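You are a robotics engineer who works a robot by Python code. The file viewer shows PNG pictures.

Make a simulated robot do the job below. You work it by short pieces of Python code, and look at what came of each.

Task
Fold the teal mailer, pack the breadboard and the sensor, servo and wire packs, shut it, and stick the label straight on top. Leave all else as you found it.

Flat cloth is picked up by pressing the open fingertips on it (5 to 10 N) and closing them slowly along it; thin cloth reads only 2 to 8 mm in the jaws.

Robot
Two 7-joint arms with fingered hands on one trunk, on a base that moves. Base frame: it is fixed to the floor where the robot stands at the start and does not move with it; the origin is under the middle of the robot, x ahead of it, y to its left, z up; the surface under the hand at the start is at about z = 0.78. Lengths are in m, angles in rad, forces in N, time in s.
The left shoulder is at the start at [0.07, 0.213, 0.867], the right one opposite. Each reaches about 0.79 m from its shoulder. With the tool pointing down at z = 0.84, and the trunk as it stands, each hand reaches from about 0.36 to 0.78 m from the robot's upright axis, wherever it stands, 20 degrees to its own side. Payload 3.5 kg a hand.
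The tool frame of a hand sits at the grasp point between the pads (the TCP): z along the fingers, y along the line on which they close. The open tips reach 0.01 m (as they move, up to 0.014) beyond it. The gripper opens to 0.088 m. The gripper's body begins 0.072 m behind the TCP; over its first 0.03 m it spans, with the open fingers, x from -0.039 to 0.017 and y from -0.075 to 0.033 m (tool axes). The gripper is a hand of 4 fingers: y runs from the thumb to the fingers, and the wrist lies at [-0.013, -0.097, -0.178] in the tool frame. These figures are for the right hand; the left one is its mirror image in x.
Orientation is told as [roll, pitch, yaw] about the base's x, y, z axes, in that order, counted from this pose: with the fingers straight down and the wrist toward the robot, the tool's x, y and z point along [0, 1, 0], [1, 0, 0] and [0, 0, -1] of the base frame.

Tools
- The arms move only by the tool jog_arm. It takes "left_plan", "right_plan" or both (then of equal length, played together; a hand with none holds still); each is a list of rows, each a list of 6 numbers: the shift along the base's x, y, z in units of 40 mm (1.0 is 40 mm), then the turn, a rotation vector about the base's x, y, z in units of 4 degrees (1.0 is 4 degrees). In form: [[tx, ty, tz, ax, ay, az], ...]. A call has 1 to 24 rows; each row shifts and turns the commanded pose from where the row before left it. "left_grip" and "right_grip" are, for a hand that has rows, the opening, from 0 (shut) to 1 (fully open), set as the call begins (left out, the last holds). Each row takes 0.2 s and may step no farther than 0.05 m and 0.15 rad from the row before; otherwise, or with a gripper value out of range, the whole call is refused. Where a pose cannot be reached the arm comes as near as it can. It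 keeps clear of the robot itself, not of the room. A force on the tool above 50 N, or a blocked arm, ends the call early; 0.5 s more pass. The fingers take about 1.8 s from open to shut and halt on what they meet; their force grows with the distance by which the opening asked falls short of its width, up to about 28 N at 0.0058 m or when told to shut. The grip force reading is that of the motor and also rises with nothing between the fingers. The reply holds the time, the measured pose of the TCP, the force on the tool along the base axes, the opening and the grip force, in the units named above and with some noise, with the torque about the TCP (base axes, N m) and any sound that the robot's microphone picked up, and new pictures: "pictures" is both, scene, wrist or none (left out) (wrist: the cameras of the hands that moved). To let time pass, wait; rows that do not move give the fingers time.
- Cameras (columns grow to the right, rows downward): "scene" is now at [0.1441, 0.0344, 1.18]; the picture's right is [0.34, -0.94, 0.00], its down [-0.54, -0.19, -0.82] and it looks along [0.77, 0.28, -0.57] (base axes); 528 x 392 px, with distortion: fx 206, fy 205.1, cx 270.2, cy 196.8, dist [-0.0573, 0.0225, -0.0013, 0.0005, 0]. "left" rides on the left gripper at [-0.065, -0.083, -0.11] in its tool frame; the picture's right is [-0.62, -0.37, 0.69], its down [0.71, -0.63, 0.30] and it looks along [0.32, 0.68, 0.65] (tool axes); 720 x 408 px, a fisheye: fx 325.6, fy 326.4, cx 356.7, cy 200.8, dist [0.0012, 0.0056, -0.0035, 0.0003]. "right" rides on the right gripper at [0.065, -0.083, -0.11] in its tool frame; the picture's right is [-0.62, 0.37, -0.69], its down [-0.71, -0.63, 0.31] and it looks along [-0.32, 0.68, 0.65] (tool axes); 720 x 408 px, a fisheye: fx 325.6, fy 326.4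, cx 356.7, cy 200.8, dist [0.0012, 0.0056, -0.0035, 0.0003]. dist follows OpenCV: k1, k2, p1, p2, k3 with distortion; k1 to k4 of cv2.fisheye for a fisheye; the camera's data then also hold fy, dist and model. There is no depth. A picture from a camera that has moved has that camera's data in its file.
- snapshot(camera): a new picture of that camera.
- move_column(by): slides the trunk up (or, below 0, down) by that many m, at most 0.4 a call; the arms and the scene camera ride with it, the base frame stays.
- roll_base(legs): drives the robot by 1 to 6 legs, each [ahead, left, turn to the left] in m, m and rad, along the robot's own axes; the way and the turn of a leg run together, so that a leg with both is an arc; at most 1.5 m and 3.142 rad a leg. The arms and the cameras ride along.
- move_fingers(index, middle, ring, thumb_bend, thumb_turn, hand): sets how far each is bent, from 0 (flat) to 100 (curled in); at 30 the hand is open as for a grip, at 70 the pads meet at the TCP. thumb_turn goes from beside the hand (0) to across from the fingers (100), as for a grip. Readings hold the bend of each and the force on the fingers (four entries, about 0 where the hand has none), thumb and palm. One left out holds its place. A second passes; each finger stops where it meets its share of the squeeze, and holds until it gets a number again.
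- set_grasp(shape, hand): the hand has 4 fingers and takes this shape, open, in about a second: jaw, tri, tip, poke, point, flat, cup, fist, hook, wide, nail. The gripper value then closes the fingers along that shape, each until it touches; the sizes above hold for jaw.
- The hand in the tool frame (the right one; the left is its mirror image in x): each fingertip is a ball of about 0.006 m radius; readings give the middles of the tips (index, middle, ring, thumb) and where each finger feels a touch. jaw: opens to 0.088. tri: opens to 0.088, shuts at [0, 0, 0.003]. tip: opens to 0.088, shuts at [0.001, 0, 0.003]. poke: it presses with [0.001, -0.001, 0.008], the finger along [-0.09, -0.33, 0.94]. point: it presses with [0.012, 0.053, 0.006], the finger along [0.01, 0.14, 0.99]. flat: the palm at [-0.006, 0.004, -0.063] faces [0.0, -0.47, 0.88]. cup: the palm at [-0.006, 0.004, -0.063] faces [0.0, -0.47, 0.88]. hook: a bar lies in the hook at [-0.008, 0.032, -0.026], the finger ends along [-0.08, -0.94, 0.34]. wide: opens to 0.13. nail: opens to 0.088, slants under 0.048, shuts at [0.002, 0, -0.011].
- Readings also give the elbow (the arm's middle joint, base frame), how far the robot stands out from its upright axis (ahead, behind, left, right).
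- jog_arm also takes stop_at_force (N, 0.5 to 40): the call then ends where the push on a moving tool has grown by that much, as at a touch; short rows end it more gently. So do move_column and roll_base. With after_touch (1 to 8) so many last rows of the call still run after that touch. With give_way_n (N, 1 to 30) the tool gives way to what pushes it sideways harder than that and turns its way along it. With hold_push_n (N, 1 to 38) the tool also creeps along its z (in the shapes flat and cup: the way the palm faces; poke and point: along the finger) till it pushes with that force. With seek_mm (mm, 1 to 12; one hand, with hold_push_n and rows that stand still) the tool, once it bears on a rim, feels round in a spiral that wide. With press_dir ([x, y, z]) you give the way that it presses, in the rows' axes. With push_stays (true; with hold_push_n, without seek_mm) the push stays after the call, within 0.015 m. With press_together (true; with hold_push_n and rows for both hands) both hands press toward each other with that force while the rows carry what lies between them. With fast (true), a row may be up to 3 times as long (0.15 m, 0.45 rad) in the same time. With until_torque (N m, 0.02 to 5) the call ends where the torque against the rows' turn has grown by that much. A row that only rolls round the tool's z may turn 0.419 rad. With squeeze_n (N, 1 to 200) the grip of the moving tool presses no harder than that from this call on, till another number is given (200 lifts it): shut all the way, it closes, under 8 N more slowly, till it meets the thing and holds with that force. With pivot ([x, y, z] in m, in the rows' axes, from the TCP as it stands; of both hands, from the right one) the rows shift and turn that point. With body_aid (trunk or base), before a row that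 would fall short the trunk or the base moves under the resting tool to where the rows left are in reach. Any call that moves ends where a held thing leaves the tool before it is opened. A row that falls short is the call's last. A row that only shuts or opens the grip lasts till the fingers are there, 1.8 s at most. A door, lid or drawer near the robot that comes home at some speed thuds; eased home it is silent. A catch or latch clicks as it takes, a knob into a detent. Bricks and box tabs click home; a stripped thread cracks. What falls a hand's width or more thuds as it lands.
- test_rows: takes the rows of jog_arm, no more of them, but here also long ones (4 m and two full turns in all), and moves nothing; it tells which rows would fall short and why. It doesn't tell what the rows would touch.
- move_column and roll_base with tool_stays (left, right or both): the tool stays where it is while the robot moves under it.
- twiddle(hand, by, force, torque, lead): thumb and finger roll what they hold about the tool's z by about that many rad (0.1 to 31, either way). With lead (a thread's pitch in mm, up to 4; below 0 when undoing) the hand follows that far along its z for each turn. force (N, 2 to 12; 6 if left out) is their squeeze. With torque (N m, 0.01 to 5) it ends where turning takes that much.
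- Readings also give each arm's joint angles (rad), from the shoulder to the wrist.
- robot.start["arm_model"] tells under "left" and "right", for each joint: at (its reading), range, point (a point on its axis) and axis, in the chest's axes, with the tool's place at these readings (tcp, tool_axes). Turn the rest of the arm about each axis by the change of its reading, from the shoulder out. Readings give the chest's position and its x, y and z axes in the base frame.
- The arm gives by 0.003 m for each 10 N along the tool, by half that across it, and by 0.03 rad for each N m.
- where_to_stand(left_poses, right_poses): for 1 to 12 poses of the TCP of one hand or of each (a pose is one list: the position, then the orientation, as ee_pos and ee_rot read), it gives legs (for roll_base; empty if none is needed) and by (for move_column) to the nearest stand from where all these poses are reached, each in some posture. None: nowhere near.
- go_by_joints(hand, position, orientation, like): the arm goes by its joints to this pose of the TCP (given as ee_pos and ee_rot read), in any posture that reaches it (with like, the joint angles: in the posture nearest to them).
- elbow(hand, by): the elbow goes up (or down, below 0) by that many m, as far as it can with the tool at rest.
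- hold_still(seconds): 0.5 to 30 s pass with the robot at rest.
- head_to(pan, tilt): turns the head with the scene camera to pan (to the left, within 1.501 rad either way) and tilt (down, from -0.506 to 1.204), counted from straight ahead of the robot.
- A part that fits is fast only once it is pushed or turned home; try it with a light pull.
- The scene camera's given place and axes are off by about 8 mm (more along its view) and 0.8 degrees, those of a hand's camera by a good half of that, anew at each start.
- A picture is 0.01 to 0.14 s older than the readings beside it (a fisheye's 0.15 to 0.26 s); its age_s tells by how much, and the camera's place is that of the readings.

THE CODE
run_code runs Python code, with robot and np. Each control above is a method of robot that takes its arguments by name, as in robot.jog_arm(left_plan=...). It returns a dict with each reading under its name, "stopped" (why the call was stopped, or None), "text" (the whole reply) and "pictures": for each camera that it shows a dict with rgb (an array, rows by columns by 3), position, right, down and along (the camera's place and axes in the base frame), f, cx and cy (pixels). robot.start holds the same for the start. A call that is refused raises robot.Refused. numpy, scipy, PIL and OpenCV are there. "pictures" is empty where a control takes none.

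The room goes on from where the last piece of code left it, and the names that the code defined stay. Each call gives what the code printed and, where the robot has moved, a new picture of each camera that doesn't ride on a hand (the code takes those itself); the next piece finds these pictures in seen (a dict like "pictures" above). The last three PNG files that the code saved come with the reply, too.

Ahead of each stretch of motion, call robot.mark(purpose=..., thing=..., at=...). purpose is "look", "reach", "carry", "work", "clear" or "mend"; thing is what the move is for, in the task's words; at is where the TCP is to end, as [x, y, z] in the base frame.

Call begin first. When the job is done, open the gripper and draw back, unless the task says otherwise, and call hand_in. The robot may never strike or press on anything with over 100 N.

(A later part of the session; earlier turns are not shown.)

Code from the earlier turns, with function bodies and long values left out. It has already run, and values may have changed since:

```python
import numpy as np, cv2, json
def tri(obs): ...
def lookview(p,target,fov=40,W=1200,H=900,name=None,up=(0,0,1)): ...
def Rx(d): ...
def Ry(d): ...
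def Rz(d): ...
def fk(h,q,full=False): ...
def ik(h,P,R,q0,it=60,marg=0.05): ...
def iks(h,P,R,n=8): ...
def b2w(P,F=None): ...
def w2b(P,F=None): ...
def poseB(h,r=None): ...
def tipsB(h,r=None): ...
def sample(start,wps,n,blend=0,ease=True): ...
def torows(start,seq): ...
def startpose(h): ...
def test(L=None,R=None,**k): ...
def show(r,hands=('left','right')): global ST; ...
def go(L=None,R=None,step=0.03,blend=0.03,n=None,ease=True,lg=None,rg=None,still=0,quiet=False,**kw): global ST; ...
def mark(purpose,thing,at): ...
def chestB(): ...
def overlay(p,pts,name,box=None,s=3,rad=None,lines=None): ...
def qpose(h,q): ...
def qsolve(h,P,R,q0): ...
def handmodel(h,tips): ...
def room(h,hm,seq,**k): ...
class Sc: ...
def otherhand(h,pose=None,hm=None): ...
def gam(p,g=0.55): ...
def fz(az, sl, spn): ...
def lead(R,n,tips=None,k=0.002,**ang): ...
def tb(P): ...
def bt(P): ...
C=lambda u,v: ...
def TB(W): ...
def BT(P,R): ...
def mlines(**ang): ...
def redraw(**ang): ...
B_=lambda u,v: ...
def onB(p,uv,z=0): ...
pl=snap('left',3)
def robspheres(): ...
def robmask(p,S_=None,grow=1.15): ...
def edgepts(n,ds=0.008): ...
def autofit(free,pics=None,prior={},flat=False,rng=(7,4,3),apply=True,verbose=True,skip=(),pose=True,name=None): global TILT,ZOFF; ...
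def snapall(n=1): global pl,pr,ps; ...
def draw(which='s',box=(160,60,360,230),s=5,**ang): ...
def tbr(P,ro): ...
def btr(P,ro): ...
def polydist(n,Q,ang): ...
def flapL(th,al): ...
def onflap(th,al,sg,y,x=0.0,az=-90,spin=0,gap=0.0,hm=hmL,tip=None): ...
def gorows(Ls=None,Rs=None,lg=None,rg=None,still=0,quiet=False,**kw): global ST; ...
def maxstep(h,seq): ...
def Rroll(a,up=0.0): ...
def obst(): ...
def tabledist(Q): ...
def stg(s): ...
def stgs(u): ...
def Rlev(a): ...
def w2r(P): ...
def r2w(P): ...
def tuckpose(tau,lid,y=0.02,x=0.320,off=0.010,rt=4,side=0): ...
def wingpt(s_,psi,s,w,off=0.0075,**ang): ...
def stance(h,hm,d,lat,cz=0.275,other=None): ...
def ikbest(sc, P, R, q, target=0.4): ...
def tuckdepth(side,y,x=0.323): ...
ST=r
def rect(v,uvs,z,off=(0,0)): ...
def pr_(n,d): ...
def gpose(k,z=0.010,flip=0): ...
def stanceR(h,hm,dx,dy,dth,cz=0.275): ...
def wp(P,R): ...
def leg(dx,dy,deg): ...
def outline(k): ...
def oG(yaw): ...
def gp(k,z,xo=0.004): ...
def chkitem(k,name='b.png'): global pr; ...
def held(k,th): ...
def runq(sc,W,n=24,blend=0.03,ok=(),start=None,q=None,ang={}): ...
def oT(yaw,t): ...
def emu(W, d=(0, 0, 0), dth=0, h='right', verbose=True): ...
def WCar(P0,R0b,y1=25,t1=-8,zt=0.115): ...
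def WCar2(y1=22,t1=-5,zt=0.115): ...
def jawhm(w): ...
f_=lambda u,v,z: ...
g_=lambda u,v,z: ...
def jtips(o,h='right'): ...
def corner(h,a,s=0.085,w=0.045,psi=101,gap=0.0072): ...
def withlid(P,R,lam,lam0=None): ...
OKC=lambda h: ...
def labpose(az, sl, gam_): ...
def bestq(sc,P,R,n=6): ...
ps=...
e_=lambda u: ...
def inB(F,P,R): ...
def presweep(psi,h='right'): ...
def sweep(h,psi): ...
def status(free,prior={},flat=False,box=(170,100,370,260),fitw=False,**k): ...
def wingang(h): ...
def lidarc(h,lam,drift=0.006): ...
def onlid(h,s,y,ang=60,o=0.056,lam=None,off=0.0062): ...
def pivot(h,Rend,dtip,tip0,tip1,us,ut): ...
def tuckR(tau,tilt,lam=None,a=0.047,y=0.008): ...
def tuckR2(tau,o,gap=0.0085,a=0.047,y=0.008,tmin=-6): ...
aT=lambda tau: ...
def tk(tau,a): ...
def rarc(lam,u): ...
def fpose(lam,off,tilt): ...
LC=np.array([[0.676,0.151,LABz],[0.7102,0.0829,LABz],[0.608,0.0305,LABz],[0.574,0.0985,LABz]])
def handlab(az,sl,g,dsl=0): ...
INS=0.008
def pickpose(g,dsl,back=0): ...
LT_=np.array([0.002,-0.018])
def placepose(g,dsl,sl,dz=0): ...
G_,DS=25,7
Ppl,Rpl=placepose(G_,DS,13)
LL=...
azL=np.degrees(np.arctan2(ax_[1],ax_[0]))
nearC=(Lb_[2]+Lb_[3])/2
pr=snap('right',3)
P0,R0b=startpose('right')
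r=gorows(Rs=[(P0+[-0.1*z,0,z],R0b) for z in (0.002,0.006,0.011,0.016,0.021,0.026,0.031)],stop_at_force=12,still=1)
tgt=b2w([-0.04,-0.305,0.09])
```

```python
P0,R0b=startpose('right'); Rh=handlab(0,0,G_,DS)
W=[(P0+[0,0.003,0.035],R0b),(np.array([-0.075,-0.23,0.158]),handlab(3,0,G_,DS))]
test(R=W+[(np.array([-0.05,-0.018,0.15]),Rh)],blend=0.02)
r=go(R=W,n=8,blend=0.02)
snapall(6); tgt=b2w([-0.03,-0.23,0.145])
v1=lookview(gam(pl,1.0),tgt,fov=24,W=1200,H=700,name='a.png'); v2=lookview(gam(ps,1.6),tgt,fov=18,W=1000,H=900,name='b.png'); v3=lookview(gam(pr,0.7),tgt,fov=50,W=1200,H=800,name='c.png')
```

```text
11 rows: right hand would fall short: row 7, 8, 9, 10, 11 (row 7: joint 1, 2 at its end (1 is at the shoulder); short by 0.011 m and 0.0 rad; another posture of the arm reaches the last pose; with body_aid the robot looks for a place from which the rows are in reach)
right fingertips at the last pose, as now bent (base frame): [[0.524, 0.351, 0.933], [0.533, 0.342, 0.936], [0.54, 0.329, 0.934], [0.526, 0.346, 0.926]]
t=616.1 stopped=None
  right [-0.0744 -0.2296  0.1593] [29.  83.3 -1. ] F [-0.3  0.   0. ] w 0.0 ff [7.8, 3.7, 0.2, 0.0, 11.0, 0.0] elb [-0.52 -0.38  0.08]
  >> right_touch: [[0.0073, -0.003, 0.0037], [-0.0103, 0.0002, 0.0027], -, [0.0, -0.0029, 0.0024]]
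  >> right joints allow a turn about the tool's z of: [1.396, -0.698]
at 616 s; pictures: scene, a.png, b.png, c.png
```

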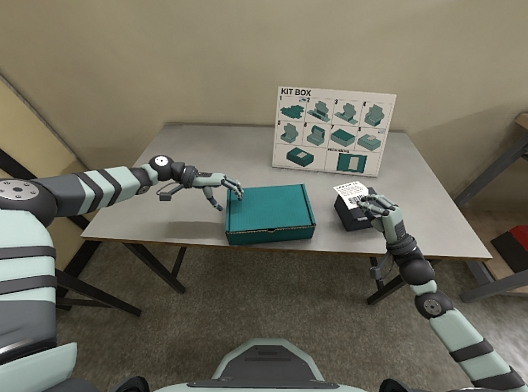

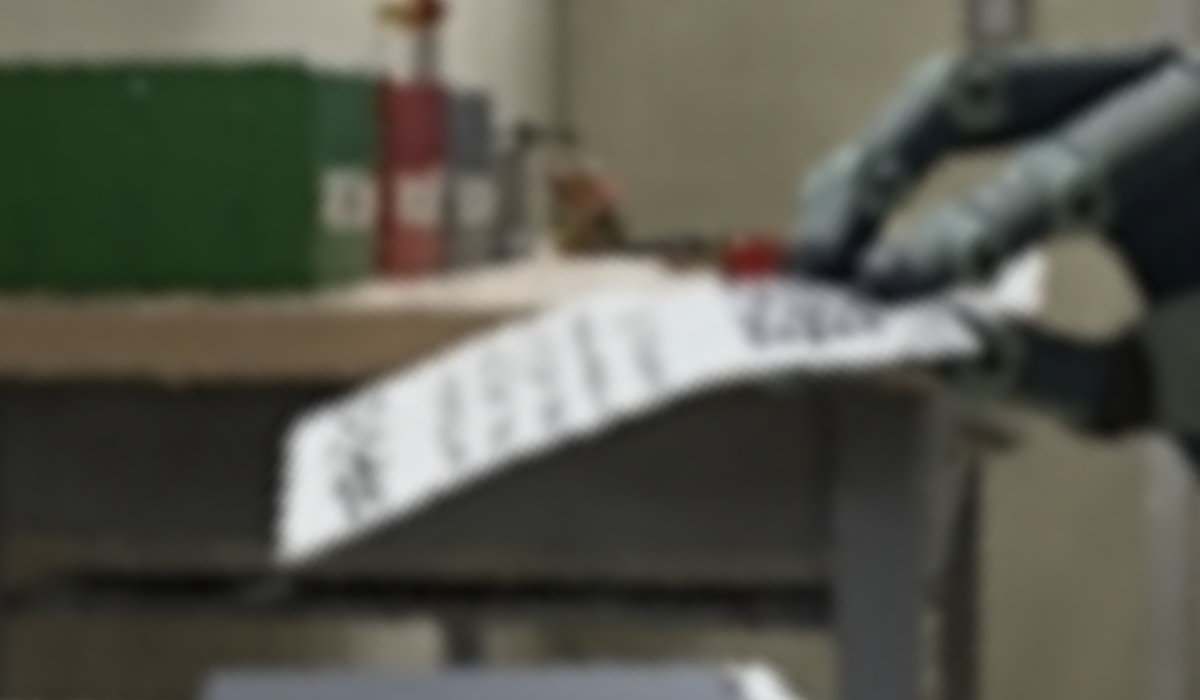

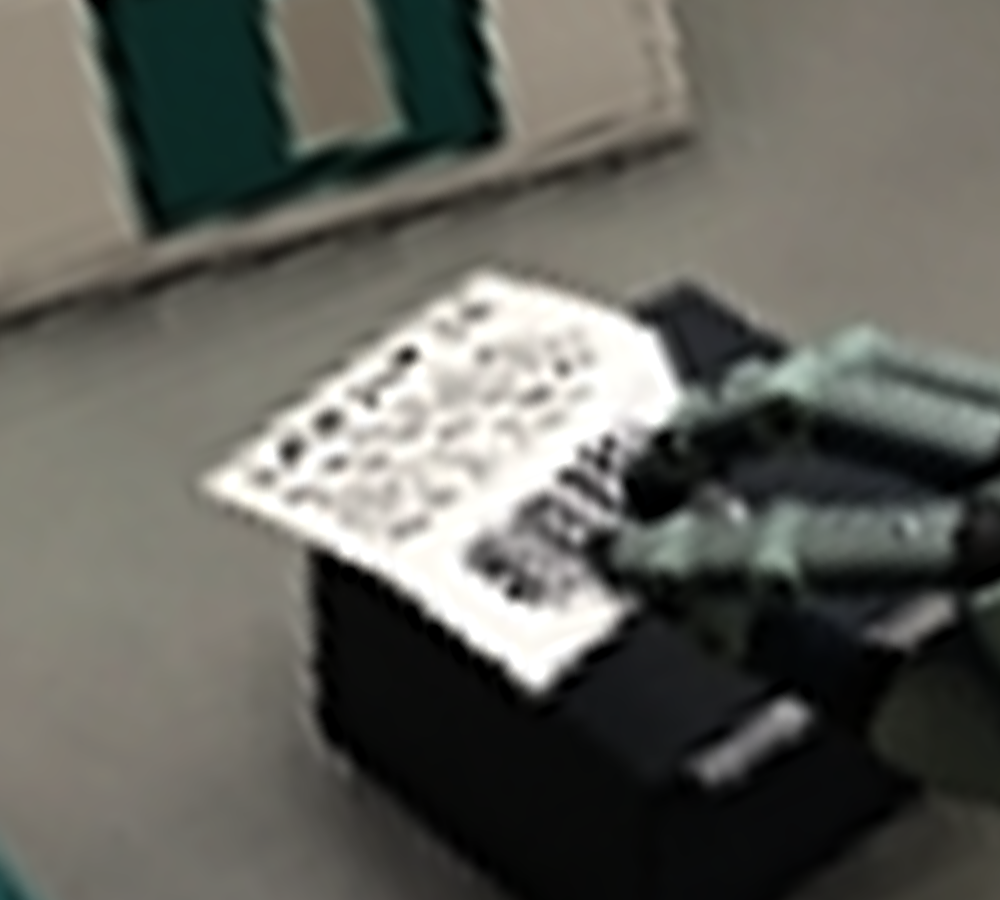

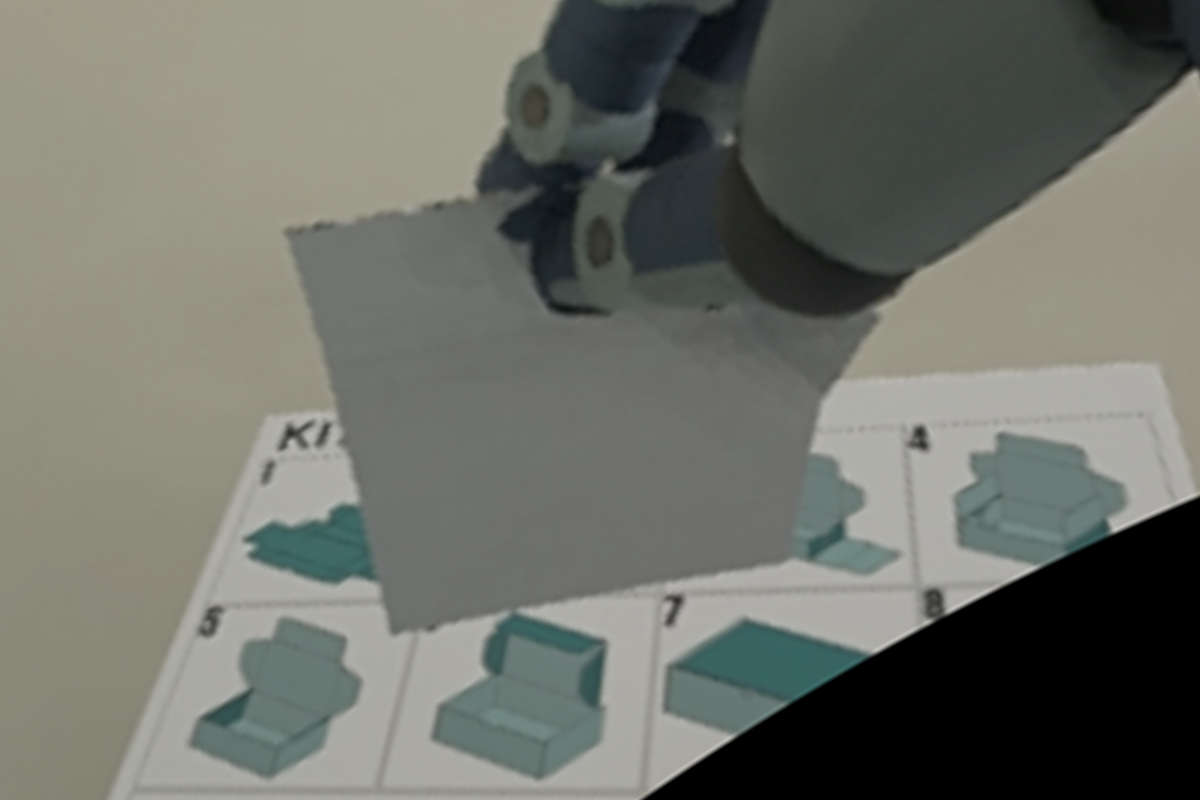

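```python
import inspect
names=[k for k,v in globals().items() if callable(v) and hasattr(v,'__code__')]
snapall(3)
from PIL import Image
Image.fromarray(ps['rgb']).resize((1584,1176),Image.LANCZOS).save('s.png')
Image.fromarray(pl['rgb']).resize((1440,816),Image.LANCZOS).save('l.png')
Image.fromarray(pr['rgb']).resize((1440,816),Image.LANCZOS).save('r.png')
print(poseB('right'),poseB('left'))
print(tipsB('right'));print(tipsB('left'))
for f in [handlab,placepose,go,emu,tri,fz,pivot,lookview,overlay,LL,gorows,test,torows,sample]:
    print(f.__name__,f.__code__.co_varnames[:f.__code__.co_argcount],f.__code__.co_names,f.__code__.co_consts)
```

```text
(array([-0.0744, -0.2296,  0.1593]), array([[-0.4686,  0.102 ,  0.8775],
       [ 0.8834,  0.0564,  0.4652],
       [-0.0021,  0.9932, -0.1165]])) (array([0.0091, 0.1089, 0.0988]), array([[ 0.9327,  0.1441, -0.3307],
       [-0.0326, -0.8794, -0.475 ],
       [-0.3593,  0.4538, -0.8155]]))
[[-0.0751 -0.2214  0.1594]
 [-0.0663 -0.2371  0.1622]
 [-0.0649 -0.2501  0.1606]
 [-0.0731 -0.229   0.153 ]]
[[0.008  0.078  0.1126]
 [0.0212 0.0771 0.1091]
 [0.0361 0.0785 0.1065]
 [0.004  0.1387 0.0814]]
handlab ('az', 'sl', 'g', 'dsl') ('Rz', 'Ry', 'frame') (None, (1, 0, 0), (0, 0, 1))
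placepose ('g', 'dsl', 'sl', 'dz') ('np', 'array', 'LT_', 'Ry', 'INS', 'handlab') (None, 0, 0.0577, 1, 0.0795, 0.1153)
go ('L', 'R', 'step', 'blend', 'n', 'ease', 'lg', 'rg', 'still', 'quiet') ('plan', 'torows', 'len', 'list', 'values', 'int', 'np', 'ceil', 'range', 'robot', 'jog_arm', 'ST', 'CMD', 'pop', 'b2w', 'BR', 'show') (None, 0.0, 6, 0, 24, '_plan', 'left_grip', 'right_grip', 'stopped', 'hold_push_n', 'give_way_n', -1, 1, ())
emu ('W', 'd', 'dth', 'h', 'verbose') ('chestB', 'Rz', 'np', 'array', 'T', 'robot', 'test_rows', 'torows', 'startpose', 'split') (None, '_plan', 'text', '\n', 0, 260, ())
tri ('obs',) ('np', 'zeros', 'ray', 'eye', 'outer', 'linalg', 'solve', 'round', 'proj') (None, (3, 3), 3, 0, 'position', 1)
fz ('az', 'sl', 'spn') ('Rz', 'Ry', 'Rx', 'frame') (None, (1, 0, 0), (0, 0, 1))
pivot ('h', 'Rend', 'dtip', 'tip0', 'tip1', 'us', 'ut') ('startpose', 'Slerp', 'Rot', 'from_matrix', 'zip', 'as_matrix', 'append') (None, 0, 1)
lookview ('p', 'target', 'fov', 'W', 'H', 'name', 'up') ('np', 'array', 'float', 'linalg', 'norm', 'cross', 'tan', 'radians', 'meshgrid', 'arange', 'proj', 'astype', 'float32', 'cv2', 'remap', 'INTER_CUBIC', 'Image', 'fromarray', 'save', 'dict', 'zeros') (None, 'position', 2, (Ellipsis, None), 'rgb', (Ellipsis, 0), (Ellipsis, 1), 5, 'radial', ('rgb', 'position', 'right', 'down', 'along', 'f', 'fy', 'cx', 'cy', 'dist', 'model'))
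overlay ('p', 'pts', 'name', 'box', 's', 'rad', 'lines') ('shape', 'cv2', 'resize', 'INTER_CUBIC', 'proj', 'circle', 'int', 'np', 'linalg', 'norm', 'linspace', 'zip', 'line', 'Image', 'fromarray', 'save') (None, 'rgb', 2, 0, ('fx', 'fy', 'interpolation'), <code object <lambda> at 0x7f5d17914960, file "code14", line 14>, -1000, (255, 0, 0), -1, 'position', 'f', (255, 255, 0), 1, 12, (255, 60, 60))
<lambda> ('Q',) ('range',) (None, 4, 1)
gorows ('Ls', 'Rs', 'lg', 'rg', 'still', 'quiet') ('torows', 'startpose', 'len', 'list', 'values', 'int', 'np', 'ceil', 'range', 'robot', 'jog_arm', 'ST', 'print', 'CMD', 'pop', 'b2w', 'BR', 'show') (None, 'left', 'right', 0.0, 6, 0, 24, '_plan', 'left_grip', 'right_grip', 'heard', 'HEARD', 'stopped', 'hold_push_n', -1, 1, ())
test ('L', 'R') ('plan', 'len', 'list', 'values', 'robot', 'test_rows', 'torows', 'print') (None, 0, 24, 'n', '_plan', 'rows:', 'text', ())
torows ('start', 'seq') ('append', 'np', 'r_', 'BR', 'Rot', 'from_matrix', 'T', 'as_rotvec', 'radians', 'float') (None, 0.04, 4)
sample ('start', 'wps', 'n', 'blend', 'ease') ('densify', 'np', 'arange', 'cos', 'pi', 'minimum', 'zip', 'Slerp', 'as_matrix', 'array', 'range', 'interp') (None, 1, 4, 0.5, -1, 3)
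at 616 s; pictures: s.png, l.png, r.png
```

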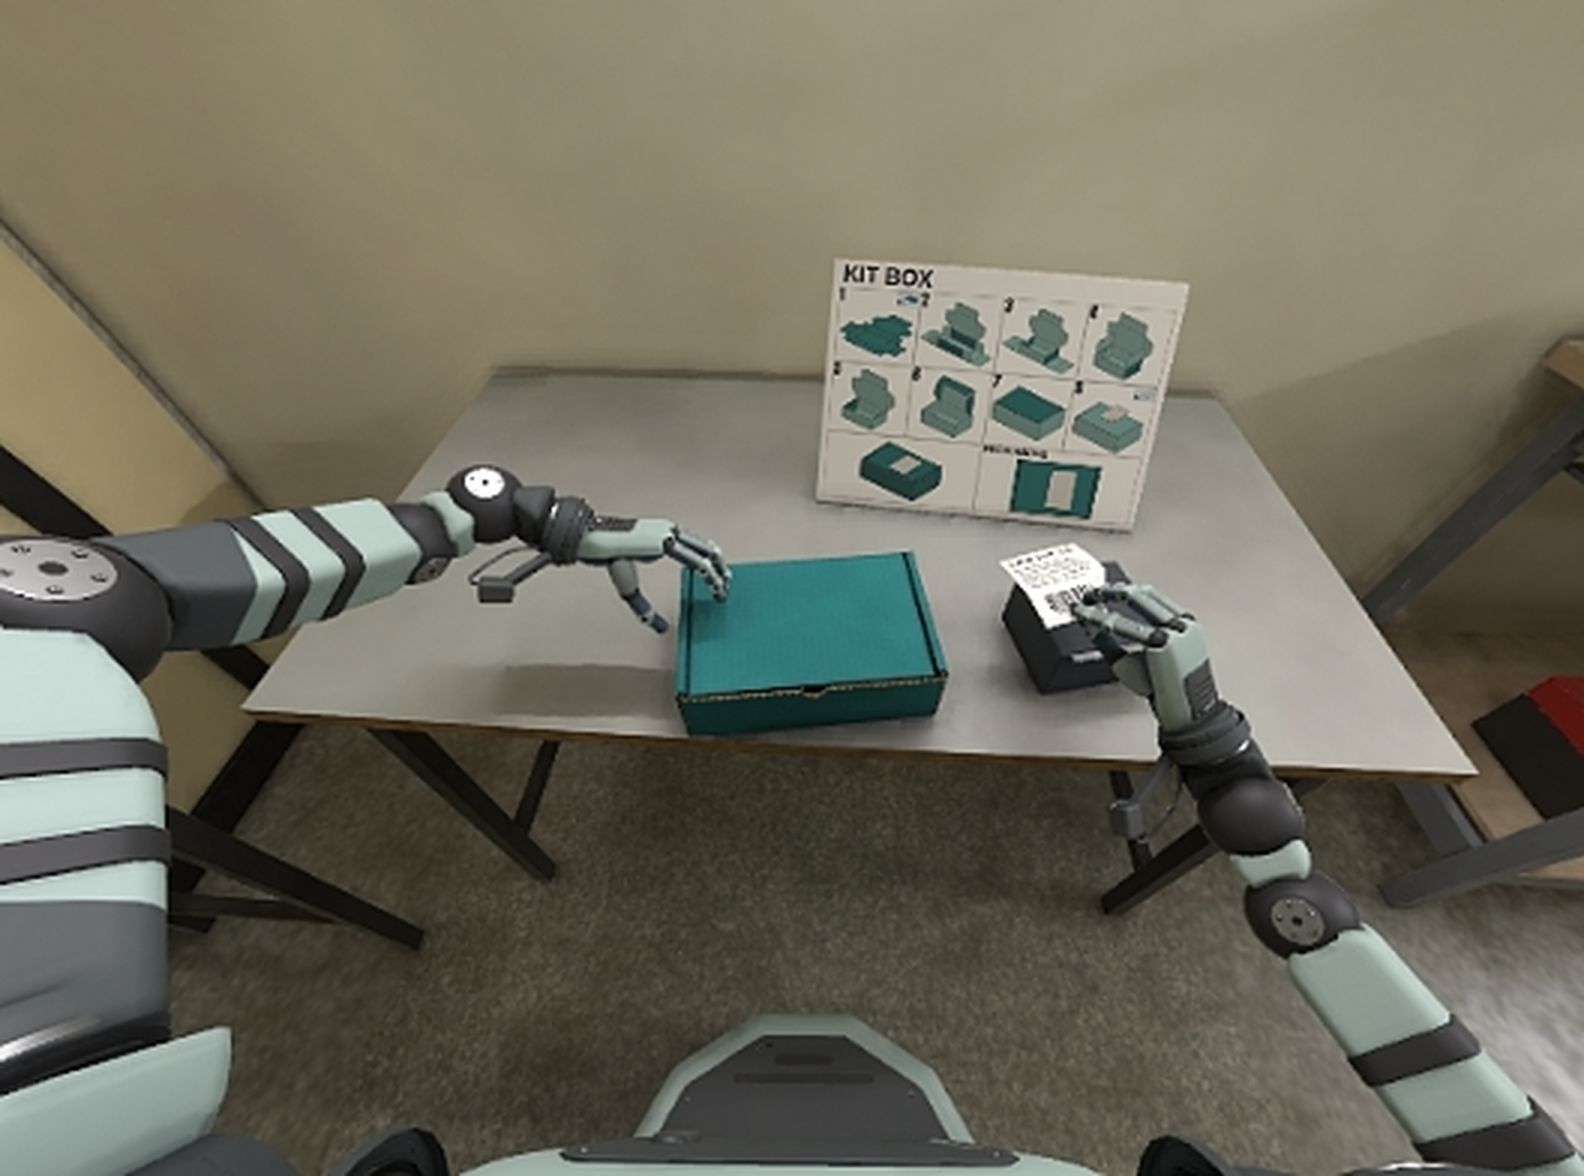

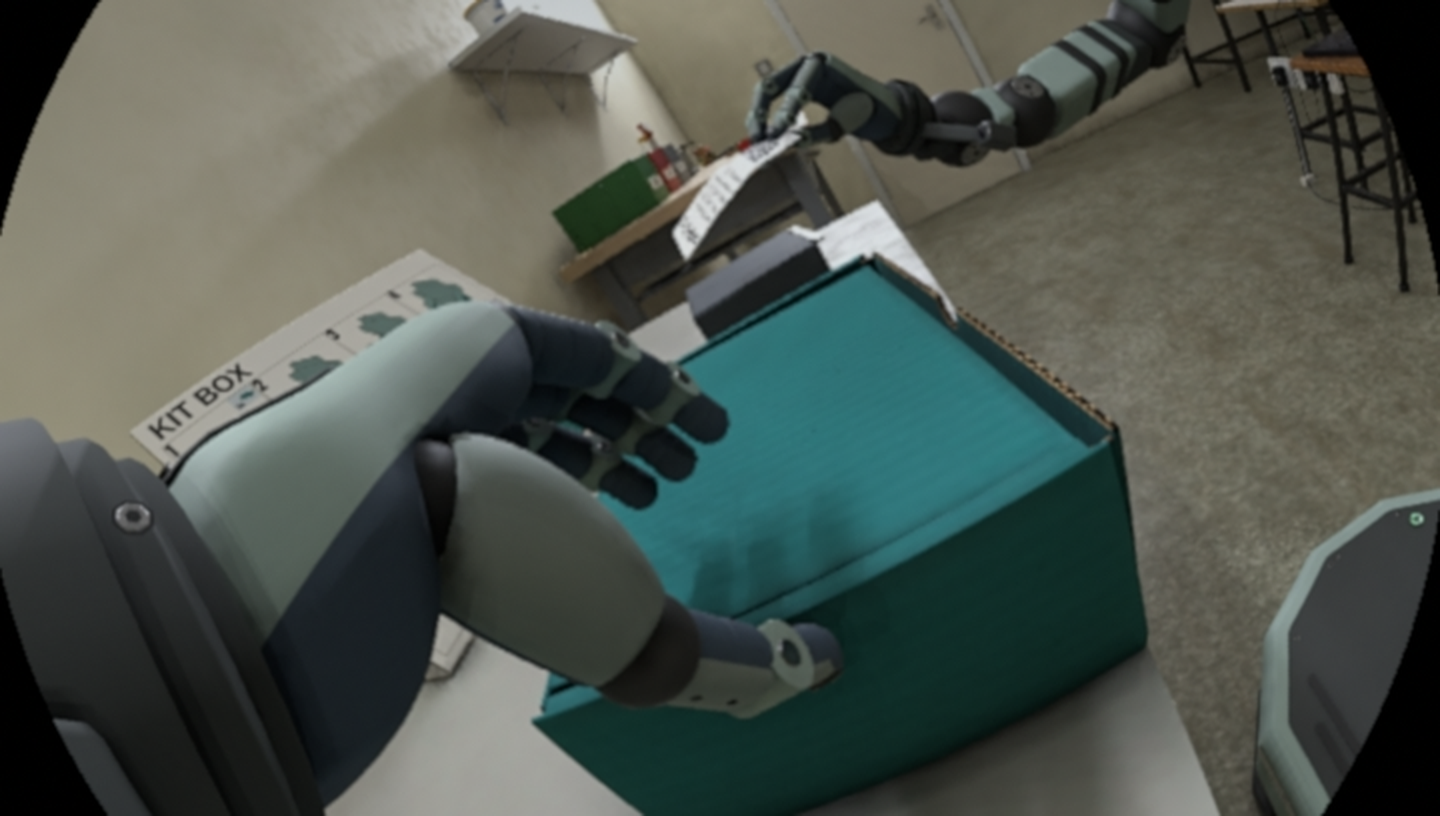

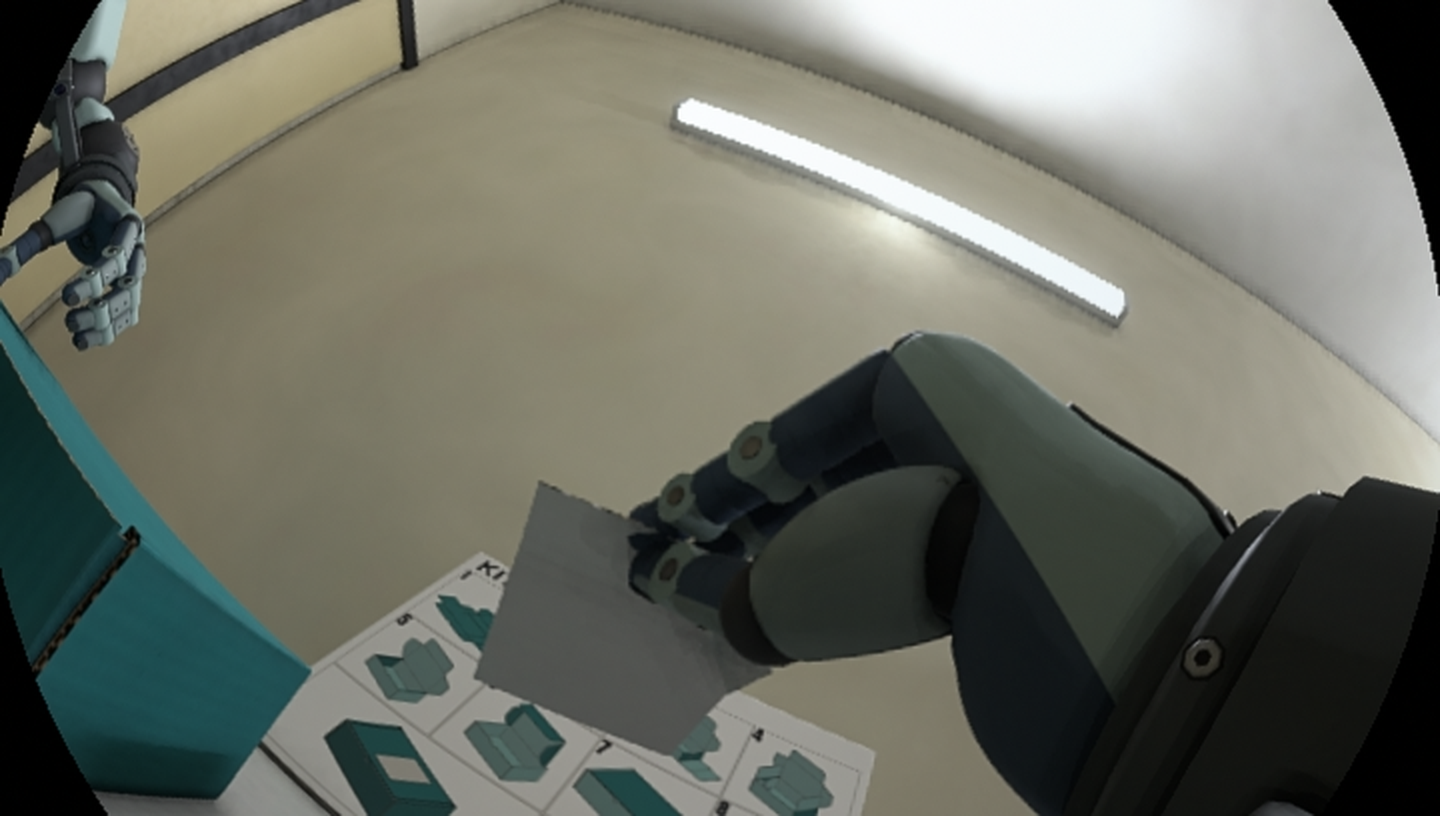

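```python
c=b2w(np.array([-0.03,-0.235,0.145]))
v1=lookview(pl,c,30,1200,900,'v1.png'); v2=lookview(ps,c,25,1200,900,'v2.png'); v3=lookview(pr,c,60,1200,900,'v3.png')
print(LT_,INS,G_,DS)
```

```text
[ 0.002 -0.018] 0.008 25 7
at 616 s; pictures: v1.png, v2.png, v3.png
```

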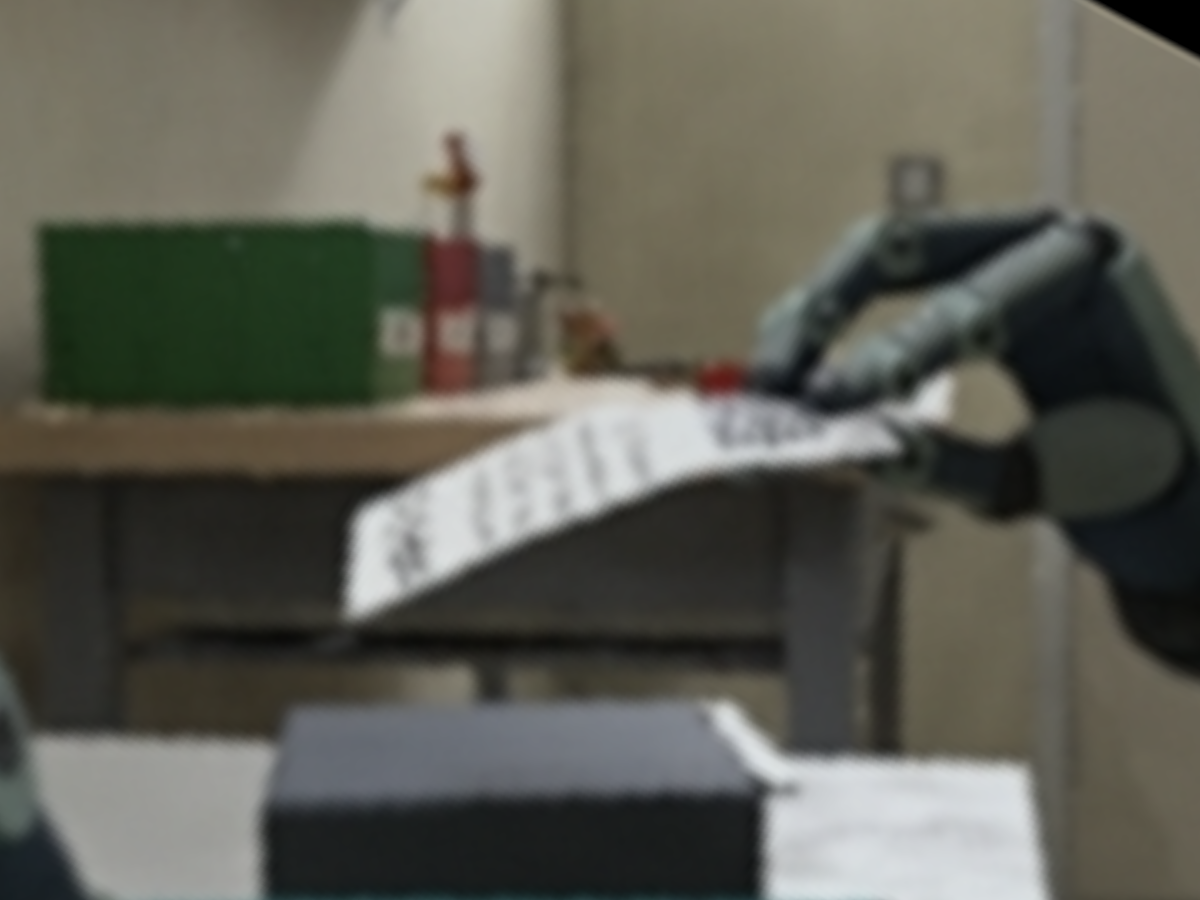

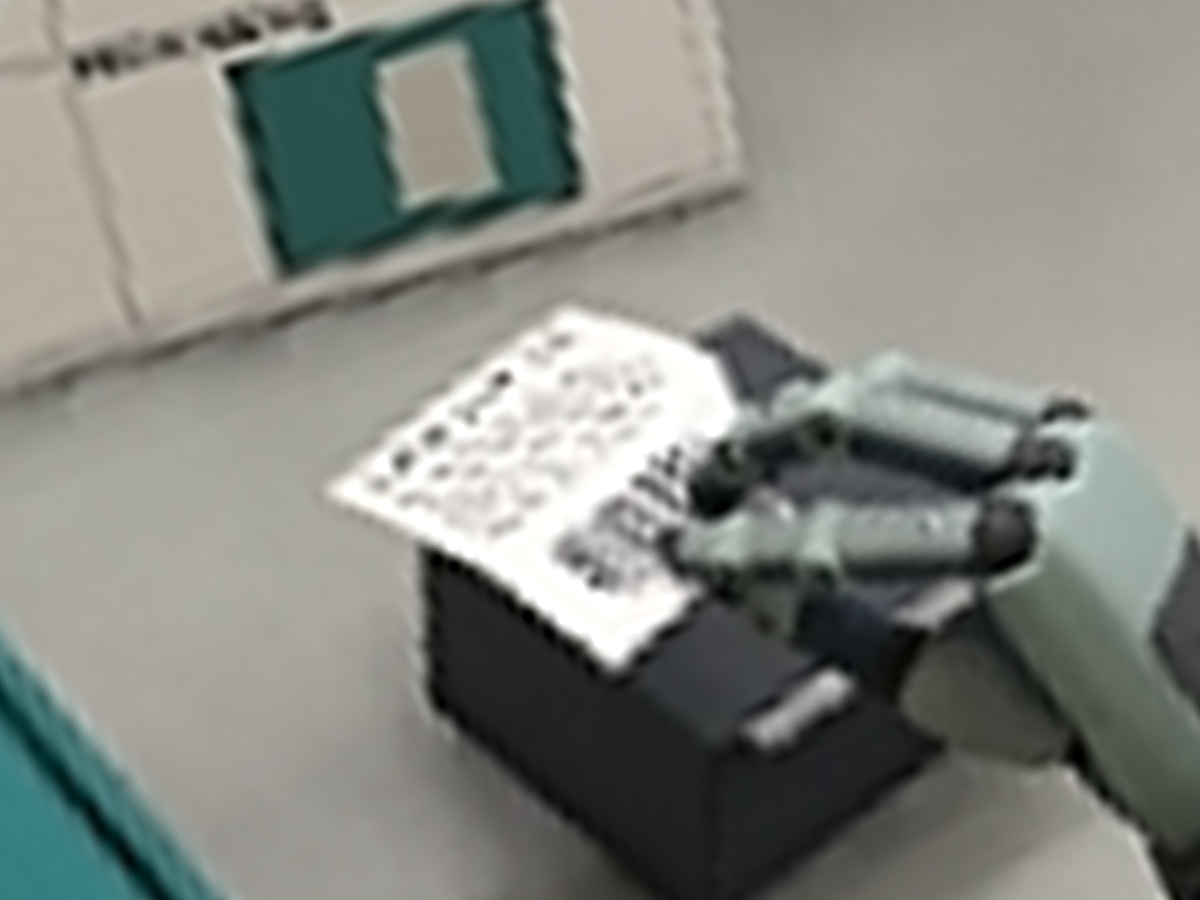

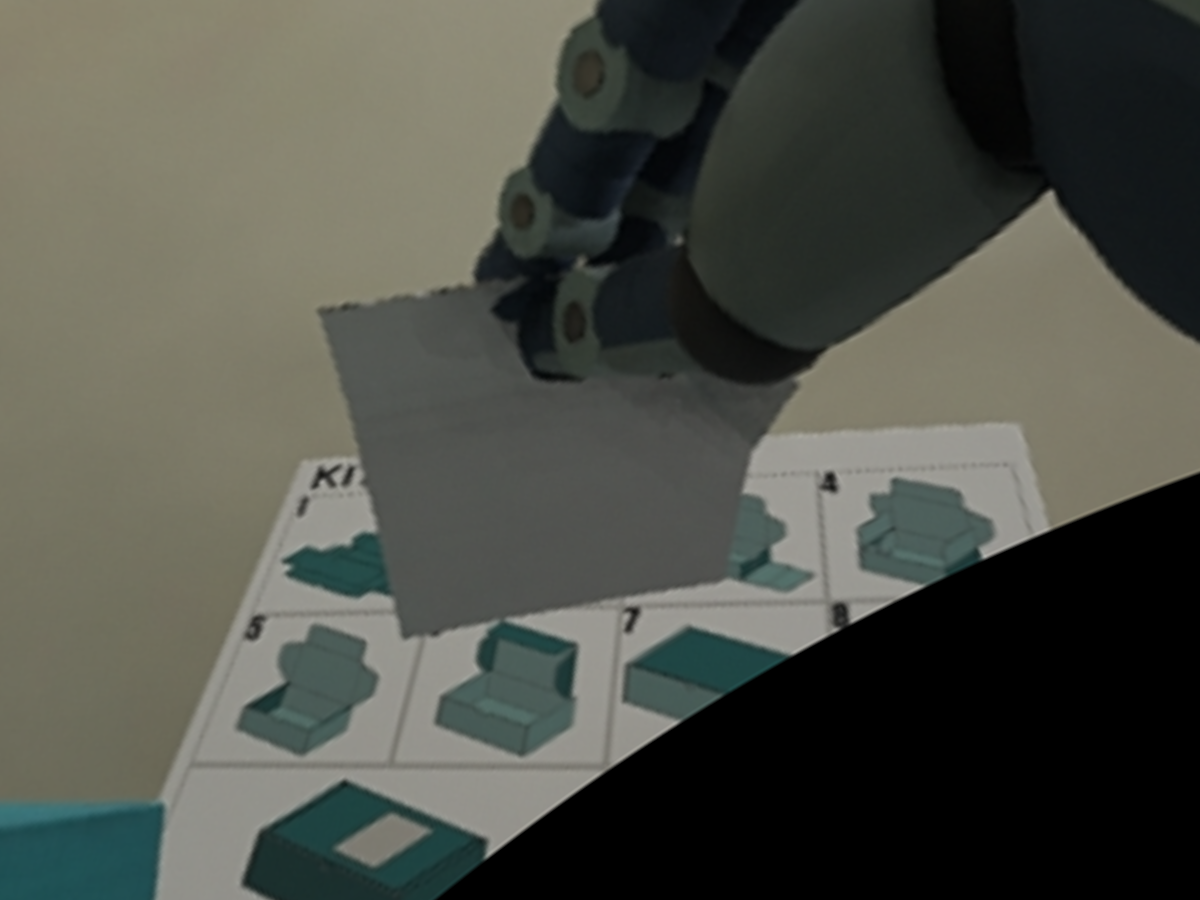

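```python
obs={'FL':[(v1,(345,622)),(v2,(325,490)),(v3,(403,637))],
'FR':[(v1,(355,510)),(v2,(565,305)),(v3,(727,579))],
'NL':[(v1,(903,450)),(v2,(618,670)),(v3,(319,310))]}
LC={}
for k,o in obs.items():
    out=tri(o)
    print(k,out)
    P=out[0] if isinstance(out,tuple) else out
    LC[k]=w2b(P); print(np.round(LC[k],4))
e=LC['FL']-LC['FR']; print('far edge',np.round(e,4),np.linalg.norm(e),'yaw',np.degrees(np.arctan2(-e[0],e[1])),'roll',np.degrees(np.arctan2(e[2],np.hypot(e[0],e[1]))))
e=LC['FL']-LC['NL']; print('left edge',np.round(e,4),np.linalg.norm(e),'yaw',np.degrees(np.arctan2(e[1],e[0])),'slope',np.degrees(np.arctan2(e[2],np.hypot(e[0],e[1]))))
r=robot.test_rows(right_plan=[[0,0,0,0,0,0]]); print(r['text'])
print(ST.keys())
print(ST['text'])
```

```text
FL (array([0.655 , 0.2086, 0.8978]), [array([-7.3, -7.2]), array([2.7, 8.6]), array([ 1.4, -0.4])])
[ 0.021  -0.194   0.1152]
FR (array([0.6882, 0.1414, 0.9128]), [array([-5.2, -2.8]), array([2.8, 5.6]), array([ 0.3, -1.7])])
[ 0.0268 -0.2688  0.1302]
NL (array([0.5543, 0.1675, 0.9303]), [array([-4.4, -2.9]), array([-0.9,  7.6]), array([ 5.5, -3.4])])
[-0.0878 -0.1948  0.1477]
far edge [-0.0058  0.0748 -0.015 ] 0.07649060491853654 yaw 4.4667887915811875 roll -11.323851702517686
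left edge [ 0.1088  0.0008 -0.0326] 0.11356503732948403 yaw 0.4215524306509356 slope -16.656975785319723
every row is in reach
right fingertips at the last pose, as now bent (base frame): [[0.576, 0.147, 0.94], [0.59, 0.136, 0.943], [0.597, 0.124, 0.942], [0.581, 0.141, 0.934]]
dict_keys(['stopped', 'text', 'time_s', 'left_ee_pos', 'left_ee_rot', 'left_contact_force', 'left_moment', 'left_width', 'left_finger_force', 'left_shape', 'left_bend', 'left_finger forces', 'left_fingertips', 'left_joint angles', 'left_elbow', 'right_ee_pos', 'right_ee_rot', 'right_contact_force', 'right_moment', 'right_width', 'right_finger_force', 'right_shape', 'right_bend', 'right_finger forces', 'right_fingertips', 'right_touch', 'right_joint angles', 'right_elbow', "right joints allow a turn about the tool's z of", 'trunk travel left (down, up)', 'robot x, y, heading', 'stands out', 'chest position', 'chest axes', 'head pan, tilt', 'pictures'])
time_s: 616.1
left_ee_pos: [0.5315, 0.4855, 0.8814]
left_ee_rot: [-0.415, -0.471, -1.028]
left_contact_force: [-0.2, 0.1, -0.7]
left_moment: [0.0, -0.01, 0.04]
left_width: 0.0554
left_finger_force: 0.2
left_shape: jaw
left_bend: [45.0, 45.0, 45.0, 44.0, 100.0]
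left_finger forces: [0.0, 0.0, 0.1, 0.0, 0.0, 0.1]
left_fingertips: [[-0.005, 0.0332, 0.0038], [0.0086, 0.0343, 0.0027], [0.0234, 0.0341, -0.0008], [0.0005, -0.0349, 0.0017]]
left_joint angles: [1.862, 0.641, 0.627, 1.306, -0.616, -1.004, -1.014]
left_elbow: [0.2628, 0.6856, 1.1028]
right_ee_pos: [0.5796, 0.1402, 0.9419]
right_ee_rot: [-0.018, -1.454, 0.886]
right_contact_force: [-0.3, -0.1, 0.0]
right_moment: [0.01, 0.0, -0.01]
right_width: 0.0
right_finger_force: 12.2
right_shape: jaw
right_bend: [70.0, 71.0, 72.0, 70.0, 100.0]
right_finger forces: [7.8, 3.7, 0.2, 0.0, 11.0, 0.0]
right_fingertips: [[0.0076, 0.0005, 0.0032], [-0.0104, 0.0033, 0.0033], [-0.0226, 0.0011, -0.0013], [-0.0001, -0.0061, 0.0022]]
right_touch: [[0.0073, -0.003, 0.0037], [-0.0103, 0.0002, 0.0027], -, [0.0, -0.0029, 0.0024]]
right_joint angles: [2.827, 2.285, -0.017, 2.105, -0.255, -0.463, -2.236]
right_elbow: [0.2194, -0.1685, 0.8645]
right joints allow a turn about the tool's z of: [1.396, -0.698]
trunk travel left (down, up): [-0.619, 0.221]
robot x, y, heading: [0.0635, 0.2403, 0.273]
stands out: [0.601, 0.265, 0.45, 0.512]
chest position: [0.0666, 0.2398, 1.0547]
chest axes: [[0.9623, 0.2721, -0.0027], [-0.2721, 0.9623, 0.0002], [0.0026, 0.0005, 1.0]]
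head pan, tilt: [-0.002, 0.848]
at 616 s; pictures: scene
```

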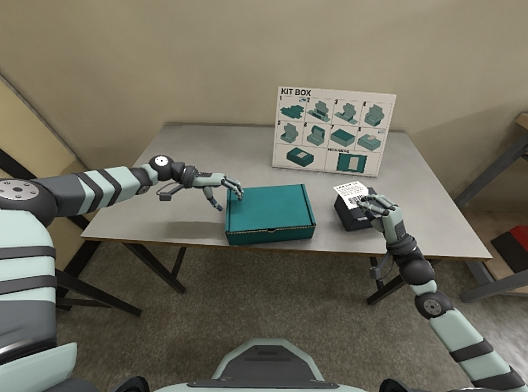

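```python
from scipy.spatial.transform import Rotation as Rot
p0,R0=poseB('right')
a=LC['FL']-LC['NL']; a/=np.linalg.norm(a)
b=LC['FL']-LC['FR']; b-=a*(a@b); b/=np.linalg.norm(b)
LF0=np.c_[a,b,np.cross(a,b)]
far0=(LC['FL']+LC['FR'])/2
LFt=R0.T@LF0; fart=R0.T@(far0-p0)
def labR(sl,yaw=0,roll=0):
    return Rz(yaw)@Ry(sl)@Rx(roll)@LFt.T
def labP(sl,far,yaw=0,roll=0):
    R=labR(sl,yaw,roll); return np.array(far)-R@fart,R
print(np.round(Ry(10),3))
for j in robot.start['arm_model']['right']['joints'] if 'joints' in robot.start['arm_model']['right'] else []: print(j['range'])
for sl in [12,17,22,27]:
    P,R=labP(sl,(0.060,-0.018,0.0795))
    Ph=P+[0,0,0.015]
    print(sl,np.round(P,4),np.round(R[:,2],2),'wrist',np.round(P+R@[-0.013,-0.097,-0.178],3))
    test(R=[(Ph,R),(P,R)])
```

```text
[[ 0.985  0.     0.174]
 [ 0.     1.     0.   ]
 [-0.174  0.     0.985]]
12 [-0.0409 -0.0169  0.1084] [0.91 0.42 0.05] wrist [-0.199 -0.089  0.003]
15 rows: right hand would fall short: row 6, 7, 8, 9, 10, 11, 12, 13, 14 (row 6: joint 1 at its end (1 is at the shoulder); short by 0.014 m and 0.087 rad; another posture of the arm reaches the last pose; with body_aid the robot looks for a place from which the rows are in reach)
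right fingertips at the last pose, as now bent (base frame): [[0.53, 0.358, 0.889], [0.538, 0.342, 0.885], [0.54, 0.329, 0.886], [0.527, 0.348, 0.888]]
17 [-0.038  -0.0169  0.1171] [ 0.91  0.42 -0.03] wrist [-0.204 -0.089  0.025]
16 rows: right hand would fall short: row 6, 7, 8, 9, 10, 11, 12, 13, 14, 15 (row 6: joint 1 at its end (1 is at the shoulder); short by 0.011 m and 0.07 rad; another posture of the arm reaches the last pose; with body_aid the robot looks for a place from which the rows are in reach)
right fingertips at the last pose, as now bent (base frame): [[0.532, 0.359, 0.897], [0.541, 0.343, 0.894], [0.543, 0.329, 0.895], [0.529, 0.349, 0.897]]
22 [-0.0343 -0.0169  0.1255] [ 0.9   0.42 -0.11] wrist [-0.208 -0.089  0.049]
17 rows: right hand would fall short: row 6, 7, 8, 9, 10, 11, 12, 13, 14, 15, 16 (row 6: joint 1 at its end (1 is at the shoulder); short by 0.009 m and 0.052 rad; another posture of the arm reaches the last pose; with body_aid the robot looks for a place from which the rows are in reach)
right fingertips at the last pose, as now bent (base frame): [[0.535, 0.36, 0.905], [0.543, 0.344, 0.902], [0.546, 0.331, 0.903], [0.532, 0.351, 0.905]]
27 [-0.03   -0.0169  0.1335] [ 0.89  0.42 -0.19] wrist [-0.21  -0.089  0.072]
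18 rows: right hand would fall short: row 6, 7, 8, 9, 10, 11, 12, 13, 14, 15, 16, 17 (row 6: joint 1 at its end (1 is at the shoulder); short by 0.006 m and 0.052 rad; another posture of the arm reaches the last pose; with body_aid the robot looks for a place from which the rows are in reach)
right fingertips at the last pose, as now bent (base frame): [[0.539, 0.362, 0.914], [0.547, 0.346, 0.91], [0.549, 0.332, 0.912], [0.536, 0.352, 0.914]]
at 616 s; pictures: scene
```

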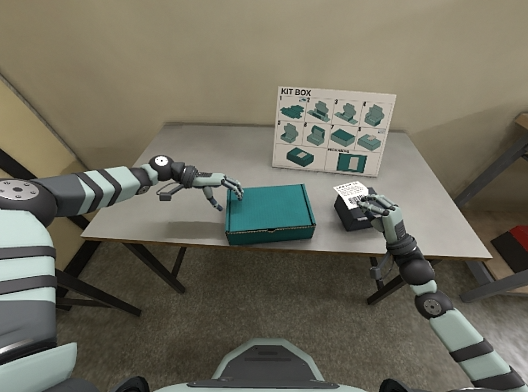

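```python
am=robot.start['arm_model']['right']
print(am if not isinstance(am,dict) else {k:v for k,v in am.items()})
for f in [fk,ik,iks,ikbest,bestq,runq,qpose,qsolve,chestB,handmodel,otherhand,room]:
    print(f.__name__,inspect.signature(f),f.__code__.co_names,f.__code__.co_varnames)
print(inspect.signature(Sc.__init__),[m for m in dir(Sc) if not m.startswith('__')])
```

```text
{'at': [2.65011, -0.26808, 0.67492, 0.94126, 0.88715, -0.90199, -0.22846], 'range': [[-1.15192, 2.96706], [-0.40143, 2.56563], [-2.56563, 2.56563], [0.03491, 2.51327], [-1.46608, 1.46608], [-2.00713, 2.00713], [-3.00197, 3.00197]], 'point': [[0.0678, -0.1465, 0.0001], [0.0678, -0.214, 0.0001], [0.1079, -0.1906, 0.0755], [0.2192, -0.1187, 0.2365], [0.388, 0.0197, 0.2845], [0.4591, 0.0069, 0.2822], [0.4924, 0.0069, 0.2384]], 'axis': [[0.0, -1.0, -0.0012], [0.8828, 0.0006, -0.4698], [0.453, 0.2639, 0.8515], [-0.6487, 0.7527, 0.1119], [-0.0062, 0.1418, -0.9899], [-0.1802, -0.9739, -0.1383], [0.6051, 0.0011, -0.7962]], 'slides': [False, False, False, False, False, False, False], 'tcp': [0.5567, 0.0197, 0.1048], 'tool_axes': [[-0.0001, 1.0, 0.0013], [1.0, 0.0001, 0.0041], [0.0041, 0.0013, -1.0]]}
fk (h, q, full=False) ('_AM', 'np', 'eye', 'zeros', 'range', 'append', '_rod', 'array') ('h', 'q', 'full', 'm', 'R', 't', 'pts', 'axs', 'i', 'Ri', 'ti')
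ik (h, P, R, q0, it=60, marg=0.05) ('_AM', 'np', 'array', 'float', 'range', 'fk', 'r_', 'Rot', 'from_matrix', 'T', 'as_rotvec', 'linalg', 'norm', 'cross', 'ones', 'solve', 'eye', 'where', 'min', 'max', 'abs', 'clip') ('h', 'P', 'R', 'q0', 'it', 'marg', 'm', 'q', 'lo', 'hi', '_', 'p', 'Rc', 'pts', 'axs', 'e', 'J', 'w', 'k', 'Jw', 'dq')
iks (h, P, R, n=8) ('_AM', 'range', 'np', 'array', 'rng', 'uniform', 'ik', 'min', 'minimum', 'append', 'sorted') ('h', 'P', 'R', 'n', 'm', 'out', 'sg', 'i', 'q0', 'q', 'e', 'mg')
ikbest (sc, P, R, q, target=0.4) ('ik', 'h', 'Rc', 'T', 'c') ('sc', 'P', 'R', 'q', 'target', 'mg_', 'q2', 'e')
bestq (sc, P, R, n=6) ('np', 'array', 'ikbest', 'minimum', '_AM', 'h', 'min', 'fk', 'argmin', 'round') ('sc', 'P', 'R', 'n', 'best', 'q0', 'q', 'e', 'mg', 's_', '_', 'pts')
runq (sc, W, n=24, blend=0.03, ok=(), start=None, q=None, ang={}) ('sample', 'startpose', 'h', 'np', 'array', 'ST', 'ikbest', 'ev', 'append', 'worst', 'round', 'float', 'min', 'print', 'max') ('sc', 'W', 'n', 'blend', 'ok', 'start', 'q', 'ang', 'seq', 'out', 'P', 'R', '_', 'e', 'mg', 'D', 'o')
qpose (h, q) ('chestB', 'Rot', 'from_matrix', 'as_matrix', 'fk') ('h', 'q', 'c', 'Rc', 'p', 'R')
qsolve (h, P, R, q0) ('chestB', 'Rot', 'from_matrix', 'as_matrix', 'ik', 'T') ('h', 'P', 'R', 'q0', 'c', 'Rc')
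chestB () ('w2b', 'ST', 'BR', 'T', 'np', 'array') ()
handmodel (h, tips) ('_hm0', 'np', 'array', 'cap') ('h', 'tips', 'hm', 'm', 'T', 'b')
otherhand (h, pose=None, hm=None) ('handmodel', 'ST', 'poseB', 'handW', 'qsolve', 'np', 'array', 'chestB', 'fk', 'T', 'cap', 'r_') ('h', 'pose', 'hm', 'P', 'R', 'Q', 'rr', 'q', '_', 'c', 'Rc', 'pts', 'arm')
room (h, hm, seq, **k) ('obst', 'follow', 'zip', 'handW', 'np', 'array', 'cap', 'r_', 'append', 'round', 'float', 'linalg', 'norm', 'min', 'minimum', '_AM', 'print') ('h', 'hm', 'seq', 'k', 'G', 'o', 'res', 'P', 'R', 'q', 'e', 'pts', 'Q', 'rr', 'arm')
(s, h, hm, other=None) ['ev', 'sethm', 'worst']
at 616 s; pictures: none, as the robot has not moved
```

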